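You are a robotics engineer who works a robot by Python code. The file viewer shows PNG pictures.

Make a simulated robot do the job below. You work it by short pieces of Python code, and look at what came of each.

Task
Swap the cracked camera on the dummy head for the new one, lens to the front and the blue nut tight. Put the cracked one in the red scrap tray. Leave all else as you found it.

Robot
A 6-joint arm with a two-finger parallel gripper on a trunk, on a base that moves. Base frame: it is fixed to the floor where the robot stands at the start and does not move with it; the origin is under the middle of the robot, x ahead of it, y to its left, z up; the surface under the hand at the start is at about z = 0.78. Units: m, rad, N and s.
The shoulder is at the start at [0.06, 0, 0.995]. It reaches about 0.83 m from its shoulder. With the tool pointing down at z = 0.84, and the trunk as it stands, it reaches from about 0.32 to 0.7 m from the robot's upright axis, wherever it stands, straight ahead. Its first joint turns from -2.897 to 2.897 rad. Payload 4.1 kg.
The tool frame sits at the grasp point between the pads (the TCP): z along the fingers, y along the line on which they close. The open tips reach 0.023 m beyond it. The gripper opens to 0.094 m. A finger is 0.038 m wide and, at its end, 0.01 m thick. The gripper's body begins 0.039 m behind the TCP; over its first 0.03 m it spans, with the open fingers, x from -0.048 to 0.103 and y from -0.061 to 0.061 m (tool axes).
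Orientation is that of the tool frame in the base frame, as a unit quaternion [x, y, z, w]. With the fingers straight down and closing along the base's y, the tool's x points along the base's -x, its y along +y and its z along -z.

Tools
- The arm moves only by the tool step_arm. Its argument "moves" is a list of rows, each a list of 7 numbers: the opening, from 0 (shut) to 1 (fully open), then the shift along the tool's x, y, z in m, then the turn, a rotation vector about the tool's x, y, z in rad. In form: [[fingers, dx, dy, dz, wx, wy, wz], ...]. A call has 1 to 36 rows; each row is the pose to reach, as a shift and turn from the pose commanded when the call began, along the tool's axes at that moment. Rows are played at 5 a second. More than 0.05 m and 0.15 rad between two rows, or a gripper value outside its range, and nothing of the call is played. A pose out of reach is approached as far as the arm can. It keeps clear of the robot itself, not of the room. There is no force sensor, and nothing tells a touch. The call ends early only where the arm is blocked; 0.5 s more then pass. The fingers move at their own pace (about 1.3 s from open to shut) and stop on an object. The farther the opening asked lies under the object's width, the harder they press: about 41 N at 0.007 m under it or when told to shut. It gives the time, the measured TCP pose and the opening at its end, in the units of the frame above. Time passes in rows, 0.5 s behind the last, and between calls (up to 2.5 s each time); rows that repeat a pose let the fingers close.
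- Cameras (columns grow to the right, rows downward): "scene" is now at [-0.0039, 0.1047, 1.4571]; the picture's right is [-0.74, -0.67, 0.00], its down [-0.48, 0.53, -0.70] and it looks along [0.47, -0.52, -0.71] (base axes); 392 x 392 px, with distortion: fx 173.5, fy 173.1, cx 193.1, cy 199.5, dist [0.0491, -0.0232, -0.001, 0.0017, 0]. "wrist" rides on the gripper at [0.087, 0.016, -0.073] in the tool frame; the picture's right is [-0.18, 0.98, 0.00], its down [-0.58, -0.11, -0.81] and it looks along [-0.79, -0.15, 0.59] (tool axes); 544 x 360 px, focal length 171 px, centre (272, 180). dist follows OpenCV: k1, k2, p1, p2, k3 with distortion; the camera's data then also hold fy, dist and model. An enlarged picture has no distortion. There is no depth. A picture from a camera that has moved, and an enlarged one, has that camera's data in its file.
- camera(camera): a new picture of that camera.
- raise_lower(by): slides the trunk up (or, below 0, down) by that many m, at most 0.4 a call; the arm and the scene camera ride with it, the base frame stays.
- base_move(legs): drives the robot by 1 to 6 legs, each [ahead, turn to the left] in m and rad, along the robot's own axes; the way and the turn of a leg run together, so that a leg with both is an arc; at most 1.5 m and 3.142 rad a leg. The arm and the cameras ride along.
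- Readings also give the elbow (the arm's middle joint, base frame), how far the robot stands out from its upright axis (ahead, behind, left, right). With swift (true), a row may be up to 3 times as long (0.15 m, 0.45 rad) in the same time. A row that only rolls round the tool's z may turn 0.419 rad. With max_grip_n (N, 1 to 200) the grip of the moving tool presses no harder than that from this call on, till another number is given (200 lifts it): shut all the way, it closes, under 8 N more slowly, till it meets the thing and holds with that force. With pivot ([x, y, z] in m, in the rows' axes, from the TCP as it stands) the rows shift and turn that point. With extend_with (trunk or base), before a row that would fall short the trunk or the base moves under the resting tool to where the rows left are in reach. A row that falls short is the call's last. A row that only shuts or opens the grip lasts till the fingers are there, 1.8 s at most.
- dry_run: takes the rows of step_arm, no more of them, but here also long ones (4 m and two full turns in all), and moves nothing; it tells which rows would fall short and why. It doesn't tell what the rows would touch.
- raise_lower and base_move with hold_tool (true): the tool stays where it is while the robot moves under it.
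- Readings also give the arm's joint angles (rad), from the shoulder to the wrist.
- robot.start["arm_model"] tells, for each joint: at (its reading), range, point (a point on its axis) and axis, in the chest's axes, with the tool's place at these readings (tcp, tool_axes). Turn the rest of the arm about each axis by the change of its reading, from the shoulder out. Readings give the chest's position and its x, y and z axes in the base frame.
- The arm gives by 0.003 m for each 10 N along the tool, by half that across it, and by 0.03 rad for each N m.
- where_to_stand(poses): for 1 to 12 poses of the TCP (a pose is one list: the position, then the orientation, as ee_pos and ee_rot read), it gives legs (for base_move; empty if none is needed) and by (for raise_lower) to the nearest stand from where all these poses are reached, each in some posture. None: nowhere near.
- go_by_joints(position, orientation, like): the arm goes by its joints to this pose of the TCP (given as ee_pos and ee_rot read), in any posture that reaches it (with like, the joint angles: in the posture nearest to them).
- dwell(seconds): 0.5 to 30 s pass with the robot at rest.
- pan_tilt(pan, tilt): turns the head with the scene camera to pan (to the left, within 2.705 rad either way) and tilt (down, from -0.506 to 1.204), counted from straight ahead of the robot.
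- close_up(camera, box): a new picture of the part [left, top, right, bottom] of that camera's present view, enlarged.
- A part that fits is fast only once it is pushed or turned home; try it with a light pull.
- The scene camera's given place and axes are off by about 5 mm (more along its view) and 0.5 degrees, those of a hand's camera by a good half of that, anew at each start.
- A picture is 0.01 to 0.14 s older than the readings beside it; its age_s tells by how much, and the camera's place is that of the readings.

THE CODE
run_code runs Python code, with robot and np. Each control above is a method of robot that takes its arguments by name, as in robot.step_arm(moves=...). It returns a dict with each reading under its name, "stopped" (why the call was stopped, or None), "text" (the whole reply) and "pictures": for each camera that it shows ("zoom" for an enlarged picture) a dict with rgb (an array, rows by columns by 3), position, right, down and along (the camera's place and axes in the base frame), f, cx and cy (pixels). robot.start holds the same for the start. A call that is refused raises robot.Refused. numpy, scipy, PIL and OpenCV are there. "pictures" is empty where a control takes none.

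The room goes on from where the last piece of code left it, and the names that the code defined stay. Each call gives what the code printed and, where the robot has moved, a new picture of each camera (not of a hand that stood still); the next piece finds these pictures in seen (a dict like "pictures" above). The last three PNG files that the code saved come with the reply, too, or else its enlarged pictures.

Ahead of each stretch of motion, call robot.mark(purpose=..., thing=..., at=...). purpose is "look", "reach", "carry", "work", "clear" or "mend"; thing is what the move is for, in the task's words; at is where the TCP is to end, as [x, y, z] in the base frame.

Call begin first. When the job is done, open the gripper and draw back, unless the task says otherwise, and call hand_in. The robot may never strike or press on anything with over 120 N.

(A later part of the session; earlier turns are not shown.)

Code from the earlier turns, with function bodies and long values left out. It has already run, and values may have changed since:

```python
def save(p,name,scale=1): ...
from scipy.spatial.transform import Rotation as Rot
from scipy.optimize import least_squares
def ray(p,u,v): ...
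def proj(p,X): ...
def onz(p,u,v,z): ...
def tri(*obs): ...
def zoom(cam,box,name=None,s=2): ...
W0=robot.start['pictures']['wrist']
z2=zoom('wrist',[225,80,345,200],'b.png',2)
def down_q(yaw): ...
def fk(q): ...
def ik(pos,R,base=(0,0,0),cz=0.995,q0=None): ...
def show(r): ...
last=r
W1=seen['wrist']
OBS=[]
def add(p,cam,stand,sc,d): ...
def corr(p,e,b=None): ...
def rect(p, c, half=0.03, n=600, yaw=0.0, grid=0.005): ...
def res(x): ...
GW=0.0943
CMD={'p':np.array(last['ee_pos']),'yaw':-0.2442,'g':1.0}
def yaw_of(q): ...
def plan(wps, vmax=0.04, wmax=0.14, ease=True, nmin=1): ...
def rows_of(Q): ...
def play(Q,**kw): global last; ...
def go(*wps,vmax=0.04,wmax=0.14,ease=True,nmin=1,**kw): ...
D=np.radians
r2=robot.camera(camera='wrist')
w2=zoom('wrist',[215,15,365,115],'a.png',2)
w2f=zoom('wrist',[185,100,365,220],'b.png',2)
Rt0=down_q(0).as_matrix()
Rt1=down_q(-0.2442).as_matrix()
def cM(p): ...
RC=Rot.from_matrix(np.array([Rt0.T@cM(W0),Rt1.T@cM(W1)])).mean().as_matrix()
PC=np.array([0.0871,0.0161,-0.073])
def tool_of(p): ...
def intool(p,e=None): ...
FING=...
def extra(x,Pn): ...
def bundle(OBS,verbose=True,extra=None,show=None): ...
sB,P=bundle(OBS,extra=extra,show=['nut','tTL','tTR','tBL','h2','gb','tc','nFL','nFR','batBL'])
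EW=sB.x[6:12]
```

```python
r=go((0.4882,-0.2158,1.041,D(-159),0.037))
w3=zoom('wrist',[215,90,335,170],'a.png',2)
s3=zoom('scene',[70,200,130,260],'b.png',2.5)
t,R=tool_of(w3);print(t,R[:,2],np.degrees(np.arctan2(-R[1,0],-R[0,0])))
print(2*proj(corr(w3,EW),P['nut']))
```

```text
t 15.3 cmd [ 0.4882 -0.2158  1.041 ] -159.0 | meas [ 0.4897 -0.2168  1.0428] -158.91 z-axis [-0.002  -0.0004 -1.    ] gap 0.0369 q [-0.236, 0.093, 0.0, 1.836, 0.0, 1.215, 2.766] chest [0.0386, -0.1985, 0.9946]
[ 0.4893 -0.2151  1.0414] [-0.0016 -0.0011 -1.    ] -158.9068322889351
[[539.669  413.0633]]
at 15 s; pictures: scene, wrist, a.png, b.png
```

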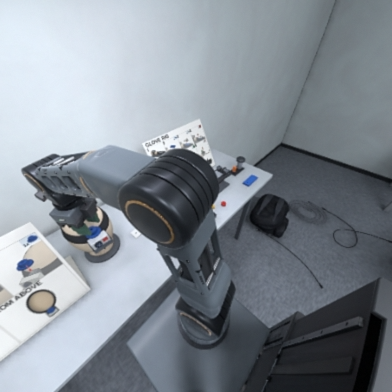

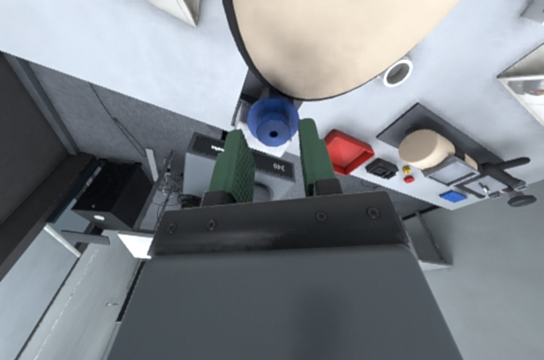

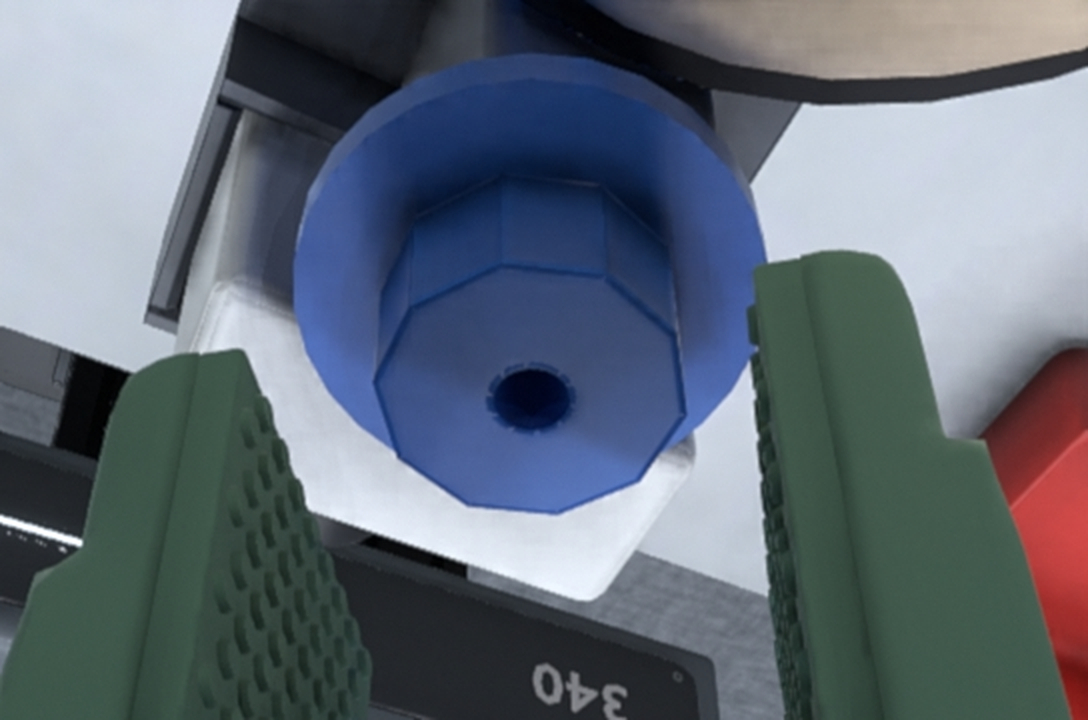

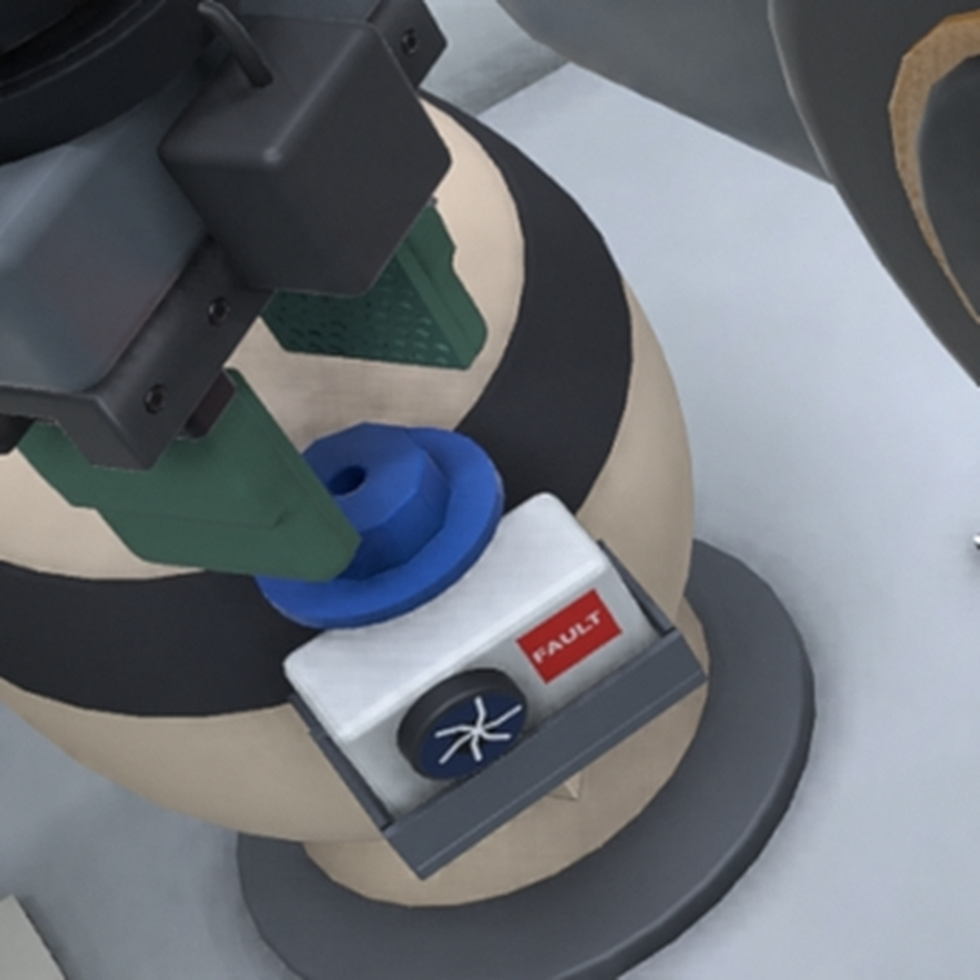

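```python
add(w3,'w',1,2,{'nut':(532,398),'tTL':(144,321)})
add(s3,'s',1,2.5,{'nut':(349,480)})
FING+=[(w3,(244,349),(0.018,-0.0193)),(w3,(755,267),(0.018,0.0193)),(w3,(372,660),(-0.018,-0.0193))]
sB,P=bundle(OBS,extra=extra,show=['nut','tTL','tTR','tBL','h2','gb','tc','nFL','nFR','batBL'])
ES=sB.x[:6];EW=sB.x[6:12];B0=sB.x[12:15]
print(np.round(sB.fun[-18:],1))
vs=np.array([onz(corr(w3,EW),a/2,b/2,P['nut'][2]) for a,b in [(501,266),(607,277),(677,334),(685,415),(640,482),(556,514),(468,505),(397,456),(375,384),(410,308)]])
c=vs.mean(0);print(c,np.linalg.norm(vs-c,axis=1),np.degrees(np.arctan2(*(vs-c).T[[1,0]]))%36)
t,R=tool_of(w3);print('nut in tool',R.T@(c-t))
```

```text
scene [-0.0064  0.0024 -0.0029 -0.0002 -0.0027  0.0015] wrist [-0.0016  0.0017 -0.0009 -0.0029  0.0012  0.0018] base0 [-0.0009 -0.0017  0.002 ] rms 0.5519743657987939
per-view [[-0.0003 -0.0002  0.      0.0002 -0.0004  0.    ]
 [-0.0002 -0.0003 -0.0002  0.0003  0.0001  0.0002]
 [ 0.0001  0.0002 -0.0001 -0.0001  0.0004  0.0001]
 [-0.0002 -0.0001  0.0005 -0.0001 -0.0004 -0.0001]
 [ 0.0003 -0.0002 -0.0008 -0.      0.0004  0.    ]
 [ 0.0004  0.0005  0.0003 -0.0002  0.0002 -0.    ]
 [ 0.      0.0001 -0.     -0.0001  0.     -0.0001]]
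nut [ 0.4887 -0.2154  1.007 ]
tTL [ 0.4569 -0.1757  0.9635]
tTR [ 0.4415 -0.234   0.963 ]
tBL [ 0.457  -0.1759  0.9458]
h2 [ 0.4985 -0.3851  0.7868]
gb [ 0.4448 -0.5253  0.7852]
tc [0.4395 0.3919 0.7787]
nFL [ 0.6324 -0.5477  0.8161]
nFR [ 0.5807 -0.5595  0.8173]
batBL [ 0.6855 -0.4703  0.781 ]
[ 0.1 -0.4  0.1  0.2  0.3  0.2  0.  -0.4 -0.   0.  -0.2  0.1  0.1  0.
  0.1  0.   0.   0.7]
[ 0.4892 -0.2149  1.007 ] [0.0137 0.0138 0.014  0.0138 0.014  0.0138 0.0138 0.0138 0.0138 0.0139] [21.3612 20.4662 21.7071 21.1315 21.1447 20.6505 21.0616 20.1868 21.4625
 21.5777]
nut in tool [ 0.     -0.0002  0.0343]
at 15 s; pictures: none, as the robot has not moved
```

```python
def z_on_vertical(p,u,v,xy):
    o,d=ray(p,u,v);s=((np.array(xy)-o[:2])@d[:2])/(d[:2]@d[:2]);X=o+s*d;return X[2],np.linalg.norm(X[:2]-xy)
print(z_on_vertical(corr(w3,EW),502/2,175/2,vs[0][:2]),z_on_vertical(corr(w3,EW),601/2,182/2,vs[1][:2]))
NX,NY=0.4882,-0.2156
def hold(g,n=1):
    return np.array([[*CMD['p'],CMD['yaw'],g/GW]]*n)
Q=plan([(NX,NY,1.020,D(-159),0.037)],vmax=0.008)
Qc=Q[-1:].copy();Qc[:,4]=0
r=play(np.vstack([Q,Q[-1:],Qc]))
w4=zoom('wrist',[215,110,335,190],'a.png',2)
s4=zoom('scene',[70,200,130,260],'b.png',2.5)
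t,R=tool_of(w4);print(t,R[:,2],np.degrees(np.arctan2(-R[1,0],-R[0,0])))
```

```text
(np.float64(0.9940279419020456), np.float64(4.166425224053348e-05)) (np.float64(0.9934252263977563), np.float64(1.6494627870475885e-05))
t 17.1 cmd [ 0.4882 -0.2156  1.02  ] -159.0 | meas [ 0.4885 -0.2166  1.0198] -158.8 z-axis [-0.002  -0.0004 -1.    ] gap 0.0262 q [-0.237, 0.112, 0.0, 1.88, 0.0, 1.152, 2.766] chest [0.0387, -0.1985, 0.9946]
[ 0.489  -0.2153  1.0195] [-0.002  -0.0003 -1.    ] -158.84318468797352
at 17 s; pictures: scene, wrist, a.png, b.png
```

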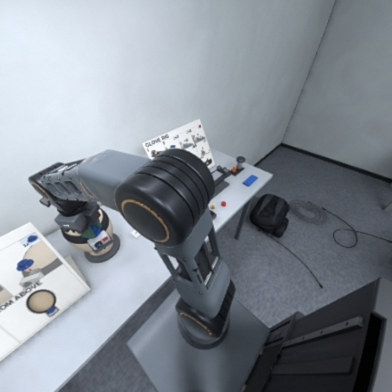

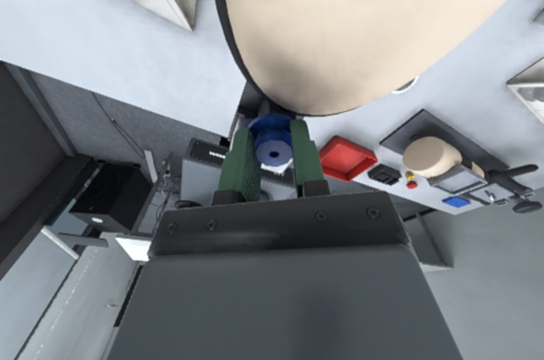

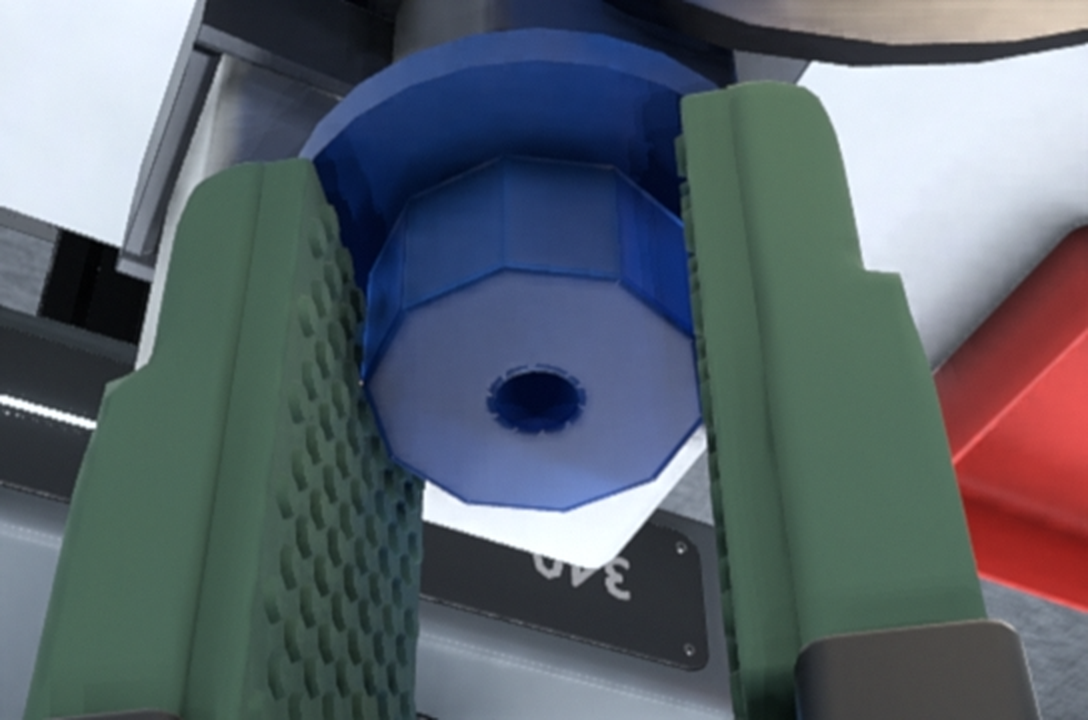

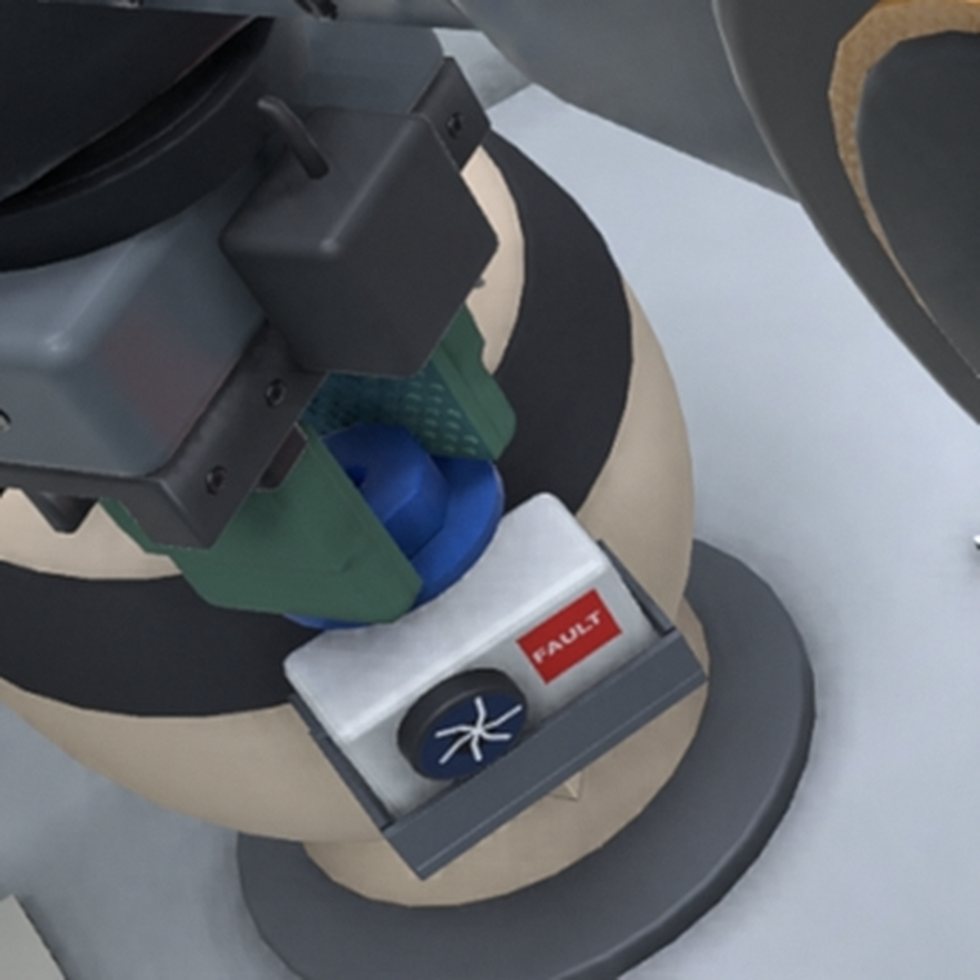

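```python
robot.mark(purpose='work',thing='blue nut (unscrew)',at=[NX,NY,1.023])
r=go((NX,NY,1.0202,D(-143),0.0),wmax=0.1,ease=False)
w5=zoom('wrist',[215,110,335,190],'a.png',2)
s5=zoom('scene',[70,200,130,260],'b.png',2.5)
t,R=tool_of(w5);print(t,R[:,2],np.degrees(np.arctan2(-R[1,0],-R[0,0])))
```

```text
t 18.7 cmd [ 0.4882 -0.2156  1.0202] -143.0 | meas [ 0.4884 -0.2166  1.0198] -143.17 z-axis [-0.0019 -0.0006 -1.    ] gap 0.0262 q [-0.237, 0.112, 0.0, 1.88, -0.002, 1.15, 2.492] chest [0.0388, -0.1985, 0.9946]
[ 0.4889 -0.2161  1.0195] [ 0.0005 -0.0019 -1.    ] -143.26560859653955
at 19 s; pictures: scene, wrist, a.png, b.png
```

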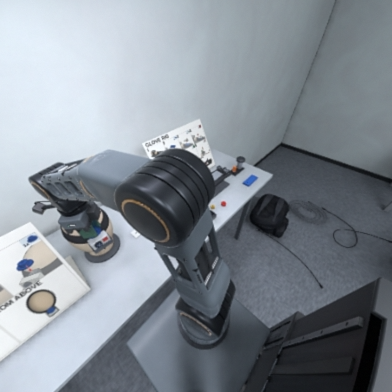

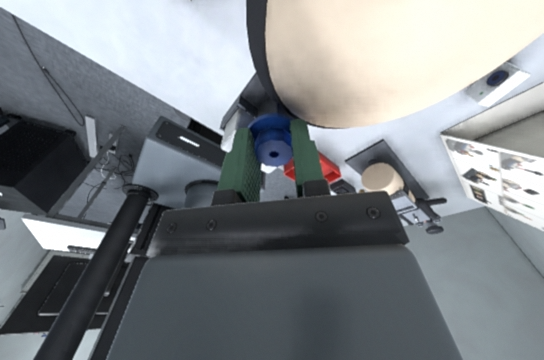

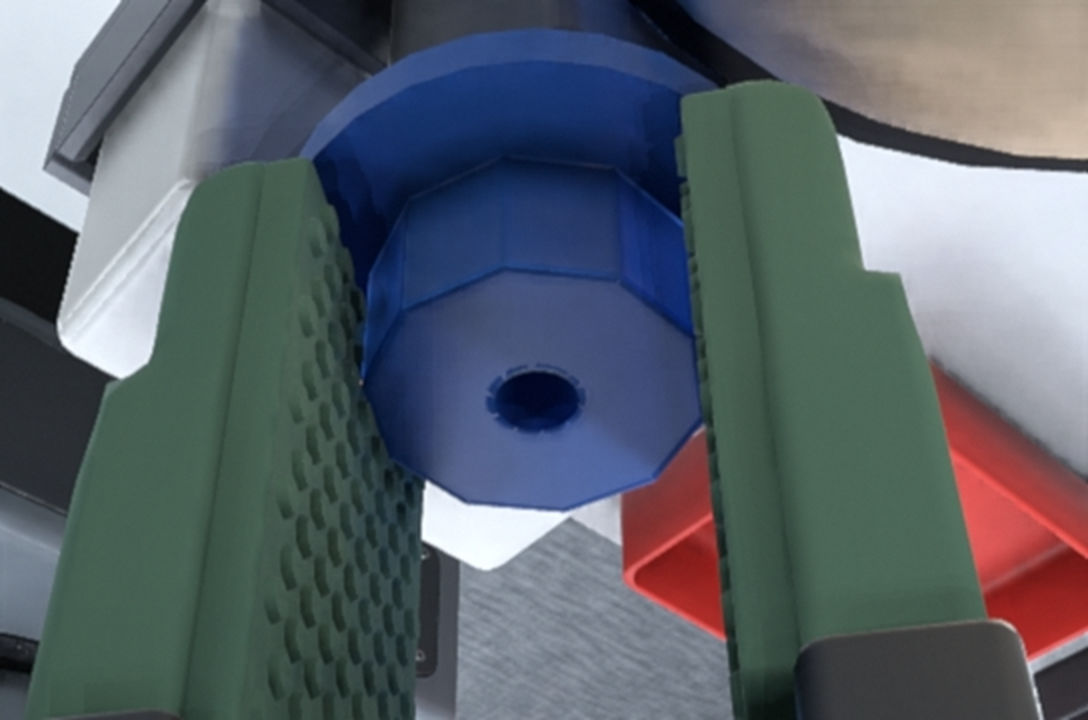

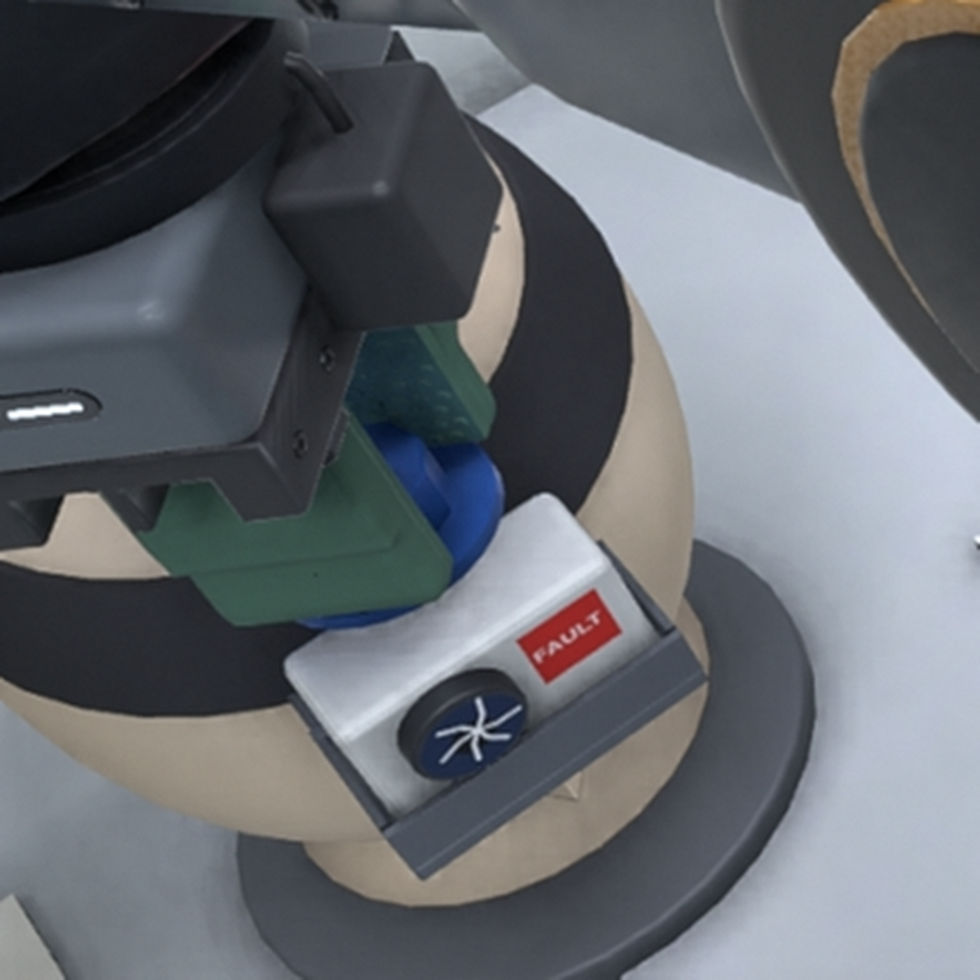

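```python
r=go((NX,NY,1.0215,D(-15),0.0),wmax=0.145)
w6=zoom('wrist',[200,60,350,160+20],'a.png',2)
s6=zoom('scene',[70,200,130,260],'b.png',2.5)
t,R=tool_of(w6);print(t,R[:,2],np.degrees(np.arctan2(-R[1,0],-R[0,0])))
```

```text
t 22.4 cmd [ 0.4882 -0.2156  1.0215] -15.0 | meas [ 0.4884 -0.2167  1.0202] -15.17 z-axis [ 0.002  -0.0003 -1.    ] gap 0.0262 q [-0.236, 0.108, 0.0, 1.883, 0.002, 1.148, 0.255] chest [0.0382, -0.199, 0.9954]
[ 0.4885 -0.2153  1.0199] [ 0.0025  0.0005 -1.    ] -15.098477114578094
at 22 s; pictures: scene, wrist, a.png, b.png
```

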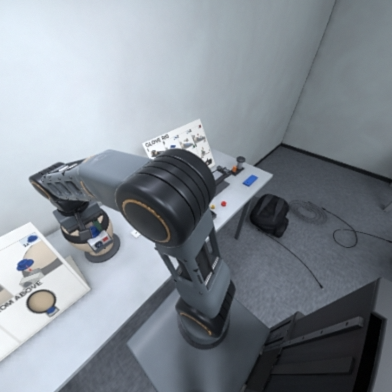

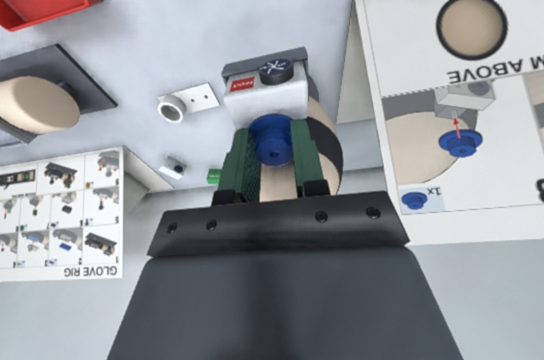

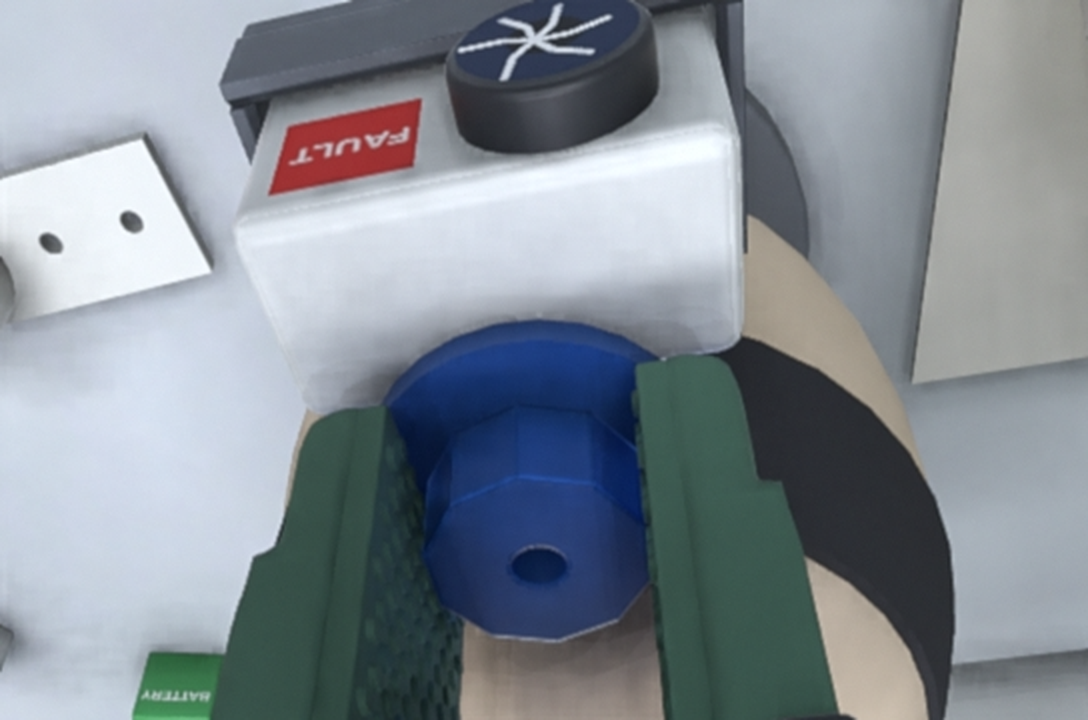

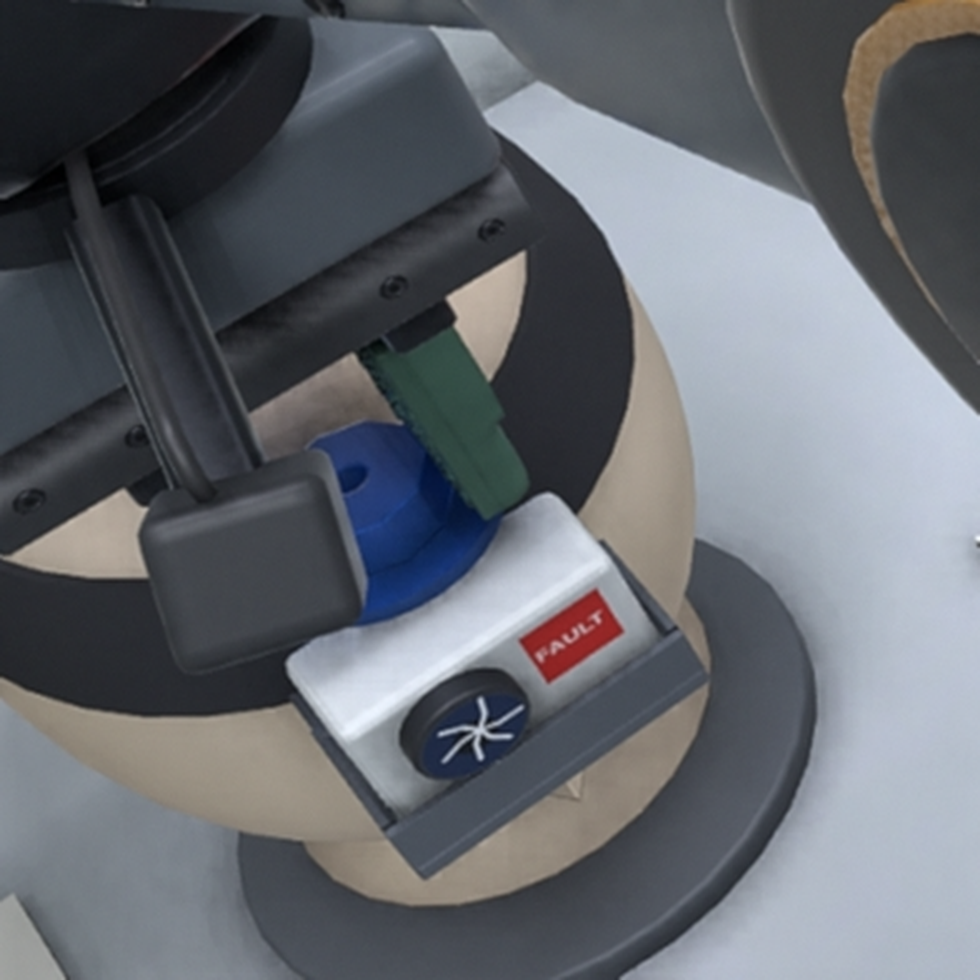

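```python
w6b=zoom('wrist',[205,35,325,115],'c.png',2)
r=go((NX,NY,1.0232,D(165),0.0),wmax=0.145)
w7=zoom('wrist',[215,110,335,190],'a.png',2)
s7=zoom('scene',[70,200,130,260],'b.png',2.5)
t,R=tool_of(w7);print(t,R[:,2],np.degrees(np.arctan2(-R[1,0],-R[0,0])))
```

```text
t 27.4 cmd [ 0.4882 -0.2156  1.0232] 165.0 | meas [ 0.4891 -0.2159  1.0205] 164.94 z-axis [-0.0003 -0.002  -1.    ] gap 0.0262 q [-0.237, 0.112, 0.0, 1.878, -0.002, 1.155, -2.885] chest [0.0379, -0.1992, 0.9955]
[ 0.4882 -0.2158  1.0191] [-0.0046 -0.0005 -1.    ] 164.9155369816559
at 27 s; pictures: scene, wrist, c.png, a.png, b.png
```

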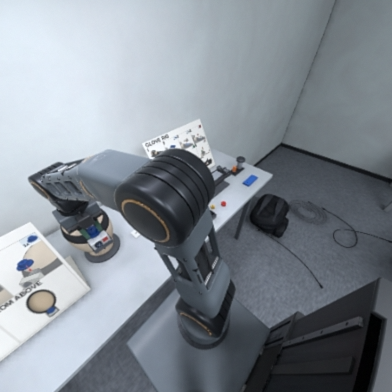

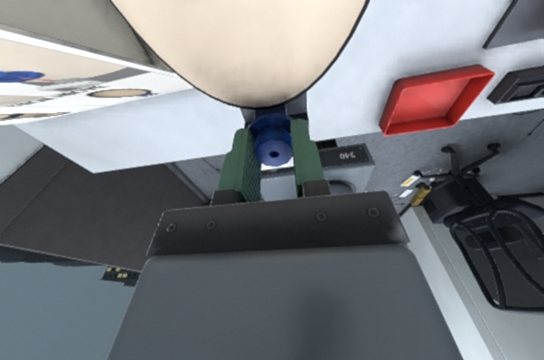

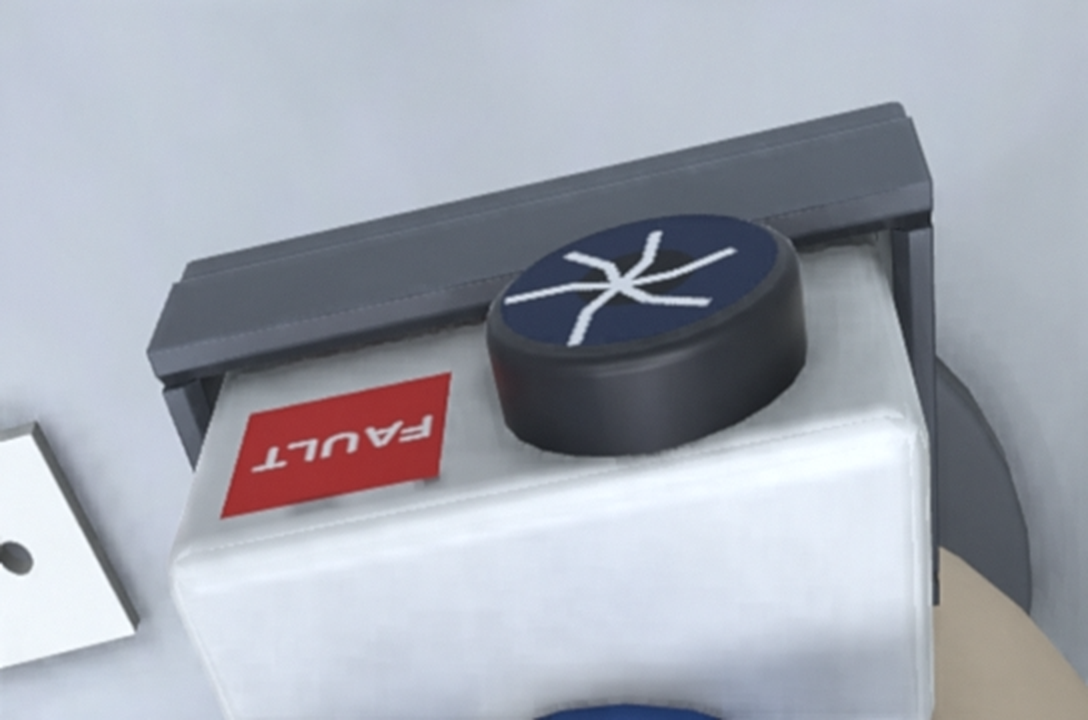

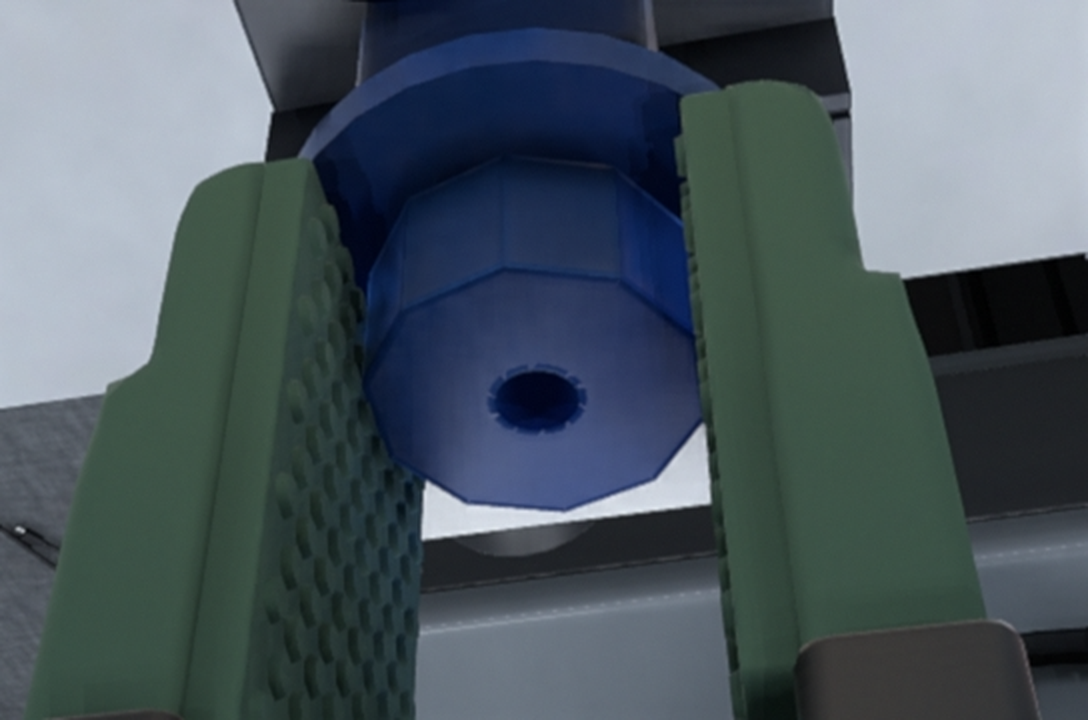

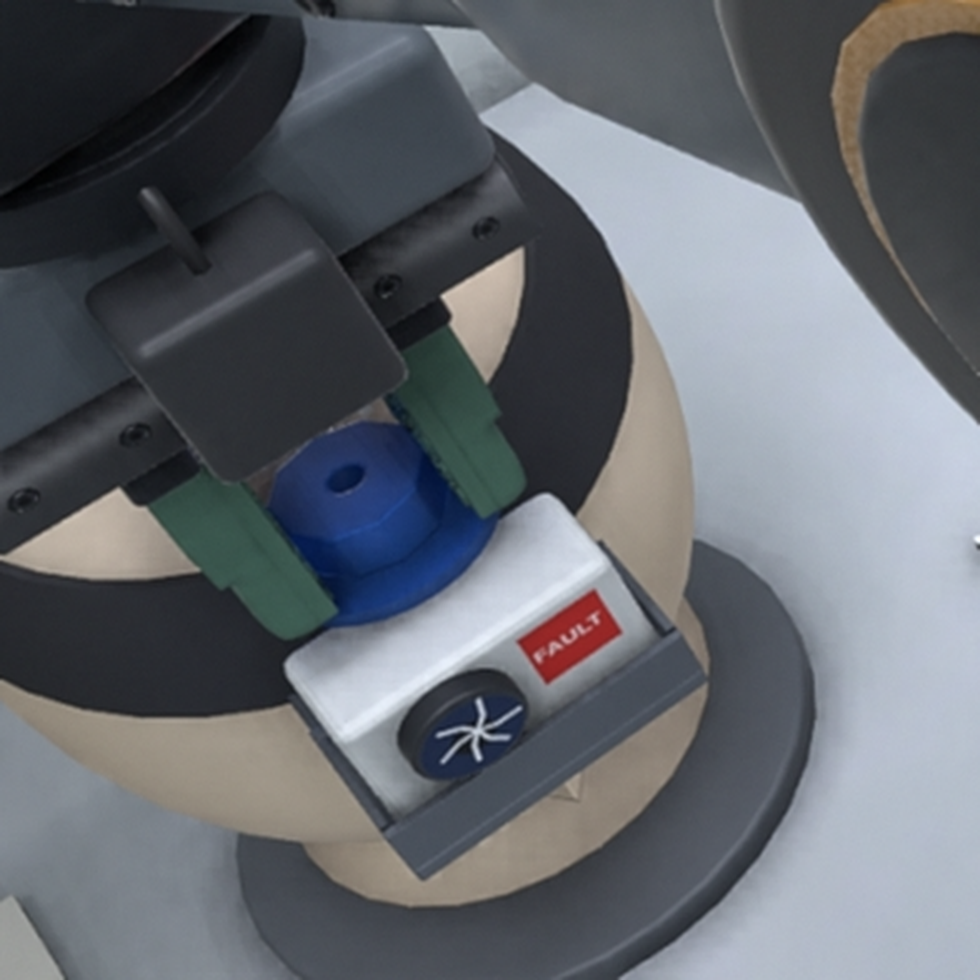

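```python
def roll(y0,y1,z,g,step=0.4):
    L=abs(y1-y0)/step;n=int(np.ceil(L+1.0));w=np.ones(n);w[0]=0.6;w[-1]=0.4
    return np.array([[NX,NY,z,y0+(y1-y0)*s,g/GW] for s in np.cumsum(w)/w.sum()])
def row(z,yaw,g,x=None,y=None): return np.array([[NX if x is None else x,NY if y is None else y,z,yaw,g/GW]])
Q=np.vstack([row(1.0232,D(165),0.034),roll(D(165),D(-159),1.0232,0.034),row(1.021,D(-159),0.034),row(1.021,D(-159),0.0)])
print(len(Q),robot.dry_run(moves=rows_of(Q))['text'])
r=play(Q)
w8=zoom('wrist',[215,110,335,190],'a.png',2)
s8=zoom('scene',[70,200,130,260],'b.png',2.5)
t,R=tool_of(w8);print(t,R[:,2],np.degrees(np.arctan2(-R[1,0],-R[0,0])))
```

```text
19 every row is in reach
t 32.7 cmd [ 0.4882 -0.2156  1.021 ] -159.0 | meas [ 0.4882 -0.2161  1.0218] -158.91 z-axis [ 0.002   0.0004 -1.    ] gap 0.0252 q [-0.236, 0.108, 0.0, 1.88, 0.002, 1.154, 2.766] chest [0.0377, -0.1991, 0.9954]
[ 0.4891 -0.2168  1.0215] [-0.0013  0.0005 -1.    ] -159.04671666065937
at 33 s; pictures: scene, wrist, a.png, b.png
```

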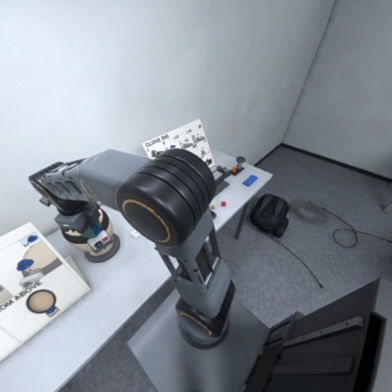

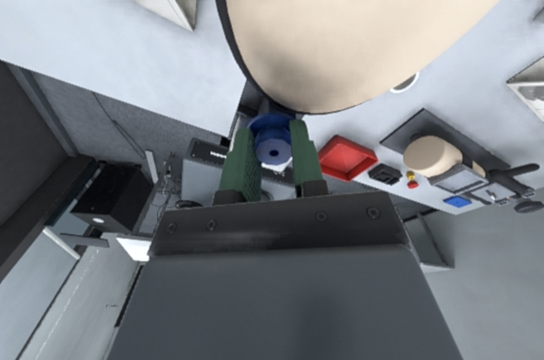

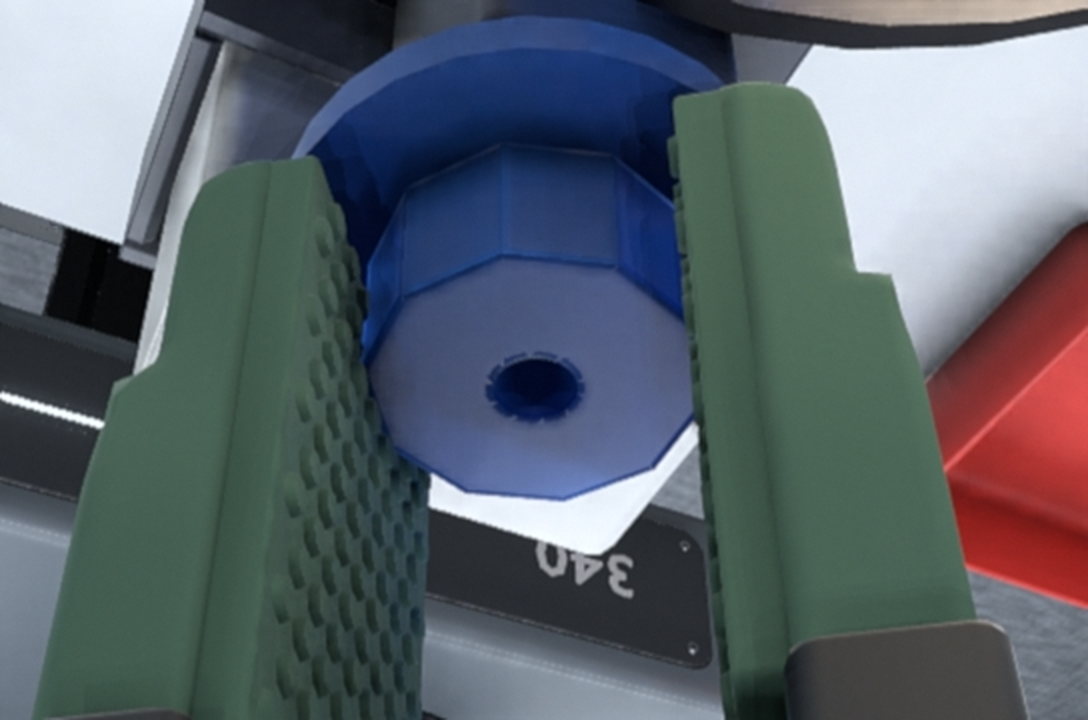

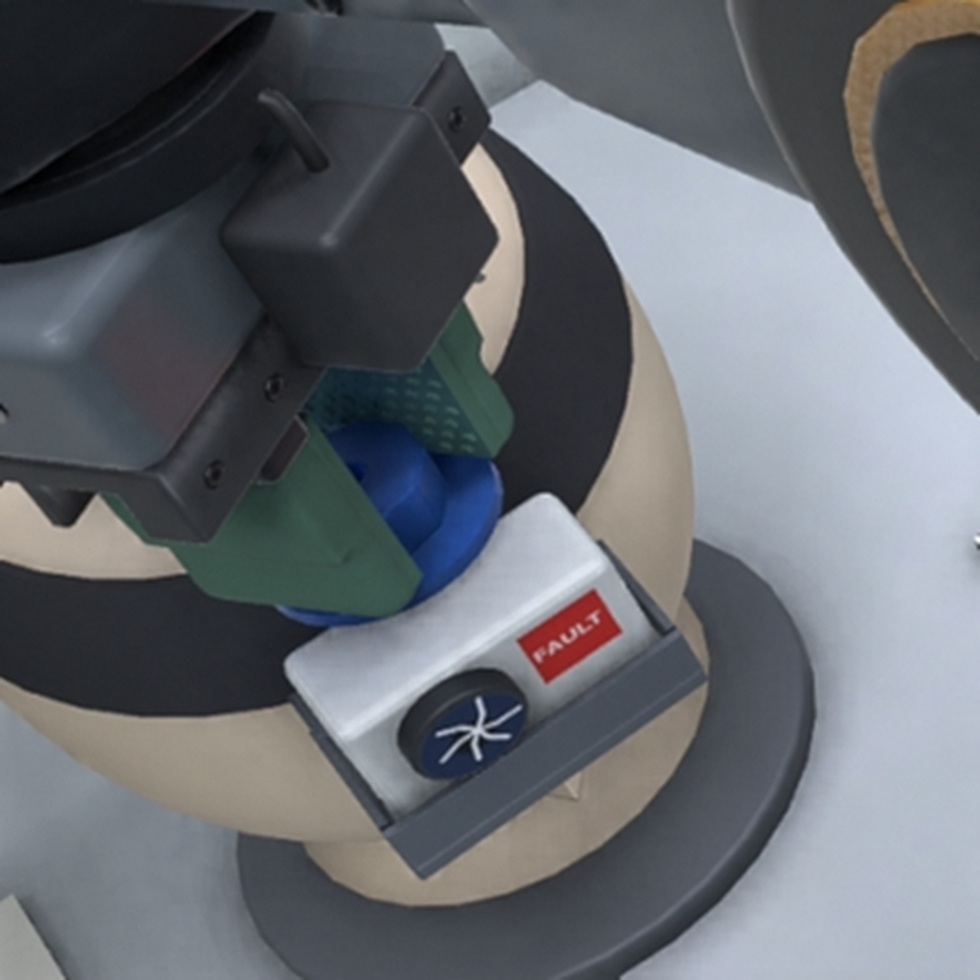

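```python
Q=np.vstack([row(1.0245,D(-155),0),roll(D(-155),D(21),1.0245,0,0.3)])
r=play(Q)
w9=zoom('wrist',[200,60,350,180],'a.png',2)
s9=zoom('scene',[70,200,130,260],'b.png',2.5)
t,R=tool_of(w9);print(t,R[:,2],np.degrees(np.arctan2(-R[1,0],-R[0,0])))
```

```text
t 35.7 cmd [ 0.4882 -0.2156  1.0245] 21.0 | meas [ 0.4883 -0.2164  1.021 ] 21.43 z-axis [ 0.0016  0.0023 -1.    ] gap 0.0252 q [-0.234, 0.108, 0.0, 1.878, 0.002, 1.155, -0.382] chest [0.038, -0.1988, 0.9954]
[ 0.489  -0.2148  1.0217] [ 0.0024  0.003  -1.    ] 21.34159567384492
at 36 s; pictures: scene, wrist, a.png, b.png
```

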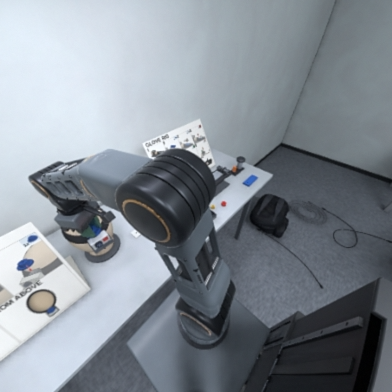

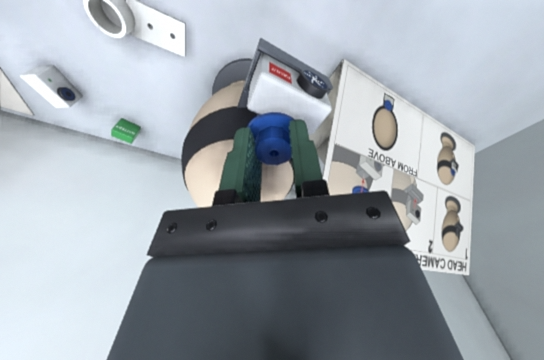

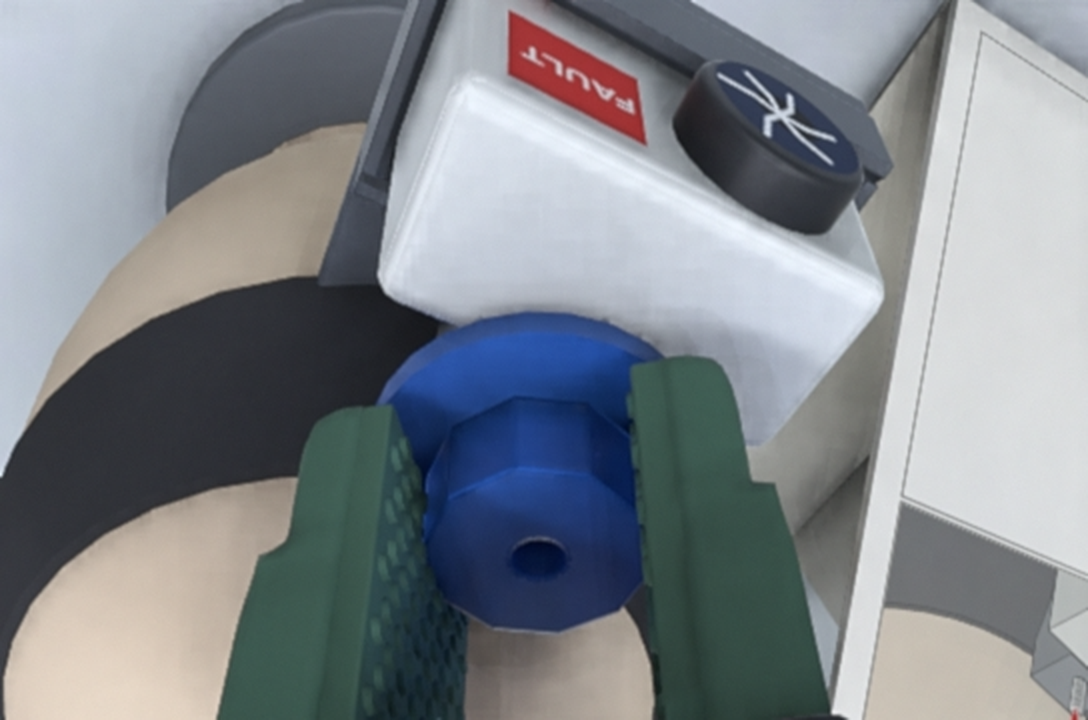

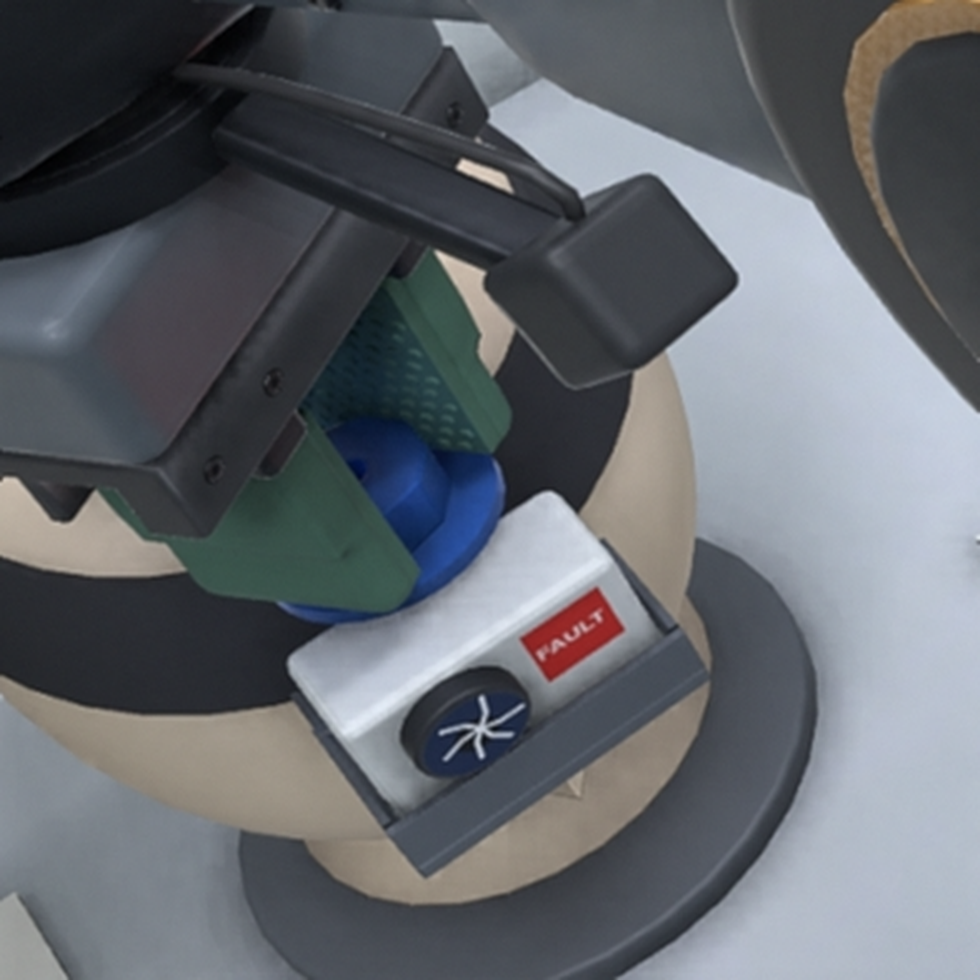

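```python
r=play(roll(D(21),D(165),1.0245,0,0.3))
w10=zoom('wrist',[215,110,335,190],'a.png',2)
s10=zoom('scene',[70,200,130,260],'b.png',2.5)
t,R=tool_of(w10);print(t,R[:,2],np.degrees(np.arctan2(-R[1,0],-R[0,0])))
```

```text
t 38.0 cmd [ 0.4882 -0.2156  1.0245] 165.0 | meas [ 0.4903 -0.2154  1.022 ] 164.83 z-axis [-0.0059  0.0008 -1.    ] gap 0.0252 q [-0.237, 0.11, 0.0, 1.873, 0.0, 1.164, -2.885] chest [0.0379, -0.1991, 0.9954]
[ 0.4886 -0.2146  1.0225] [-0.0064  0.     -1.    ] 164.9386065601884
at 38 s; pictures: scene, wrist, a.png, b.png
```

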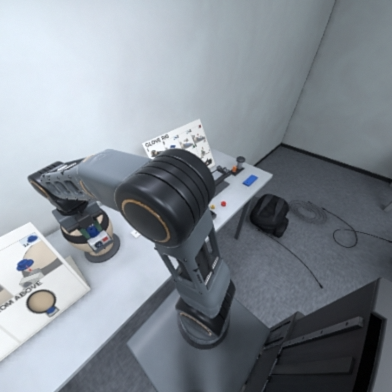

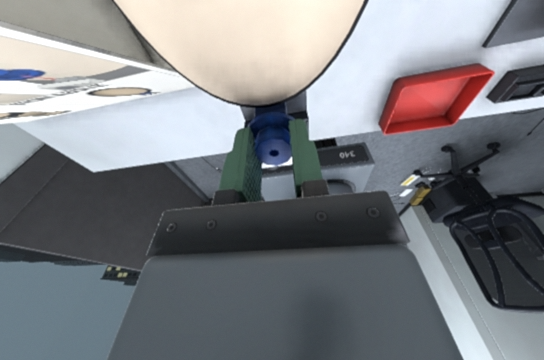

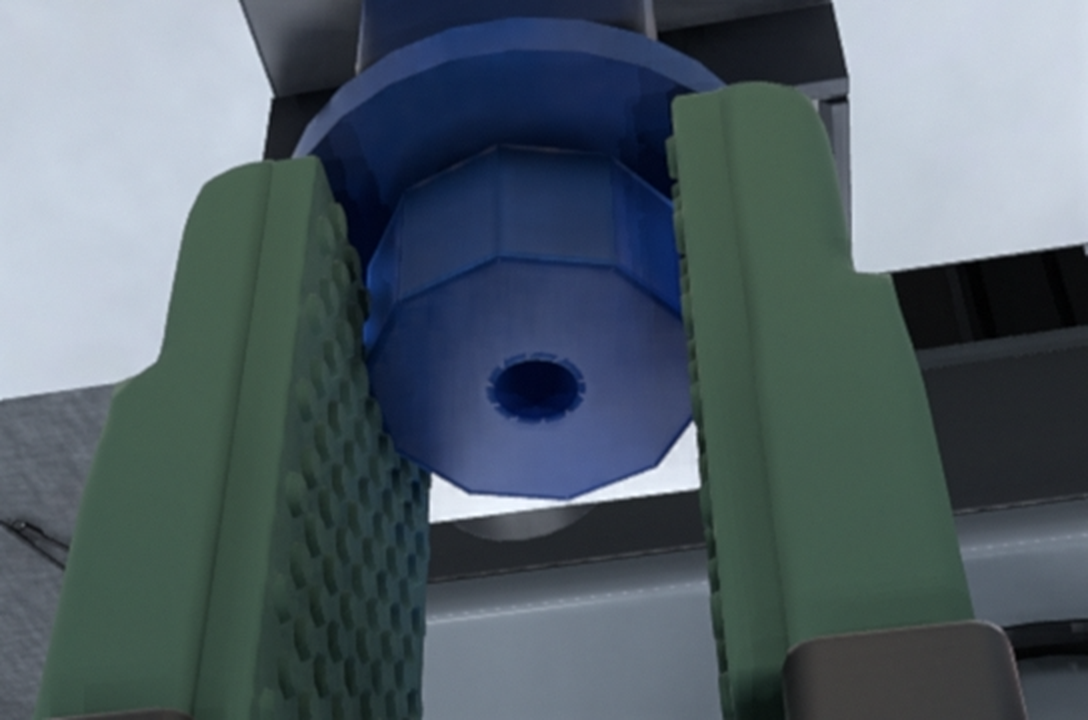

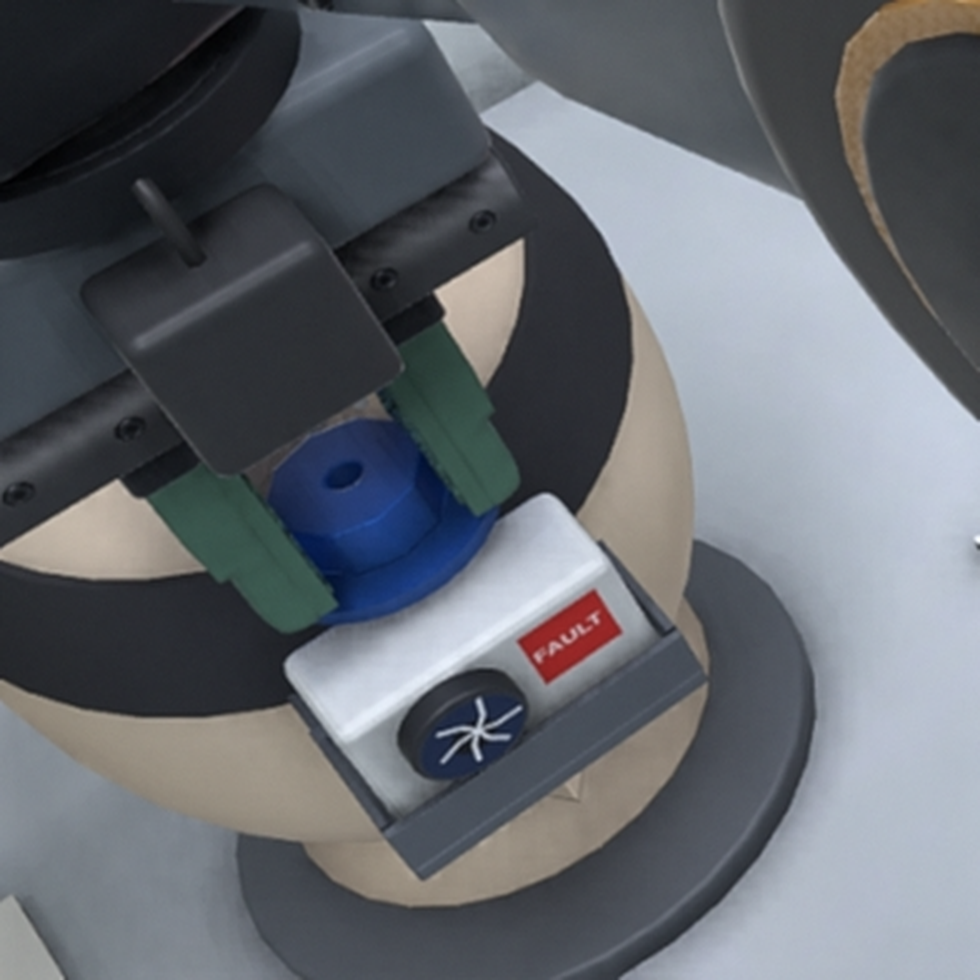

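```python
Q=np.vstack([row(1.0245,D(165),0.034),roll(D(165),D(-159),1.0245,0.034),row(1.0216,D(-159),0.034),row(1.0216,D(-159),0.0),row(1.0255,D(-155),0),roll(D(-155),D(-15),1.0255,0,0.3)])
print(len(Q))
r=play(Q)
w11=zoom('wrist',[200,60,350,180],'a.png',2)
s11=zoom('scene',[70,200,130,260],'b.png',2.5)
t,R=tool_of(w11);print(t,R[:,2],np.degrees(np.arctan2(-R[1,0],-R[0,0])))
```

```text
30
t 45.5 cmd [ 0.4882 -0.2156  1.0255] -15.0 | meas [ 0.4906 -0.2155  1.0219] -14.82 z-axis [-0.0003 -0.002  -1.    ] gap 0.0251 q [-0.236, 0.108, 0.0, 1.874, -0.002, 1.159, 0.251] chest [0.0379, -0.1989, 0.9954]
[ 0.489  -0.2151  1.0223] [-0.0011 -0.0024 -1.    ] -14.951583302733571
at 45 s; pictures: scene, wrist, a.png, b.png
```

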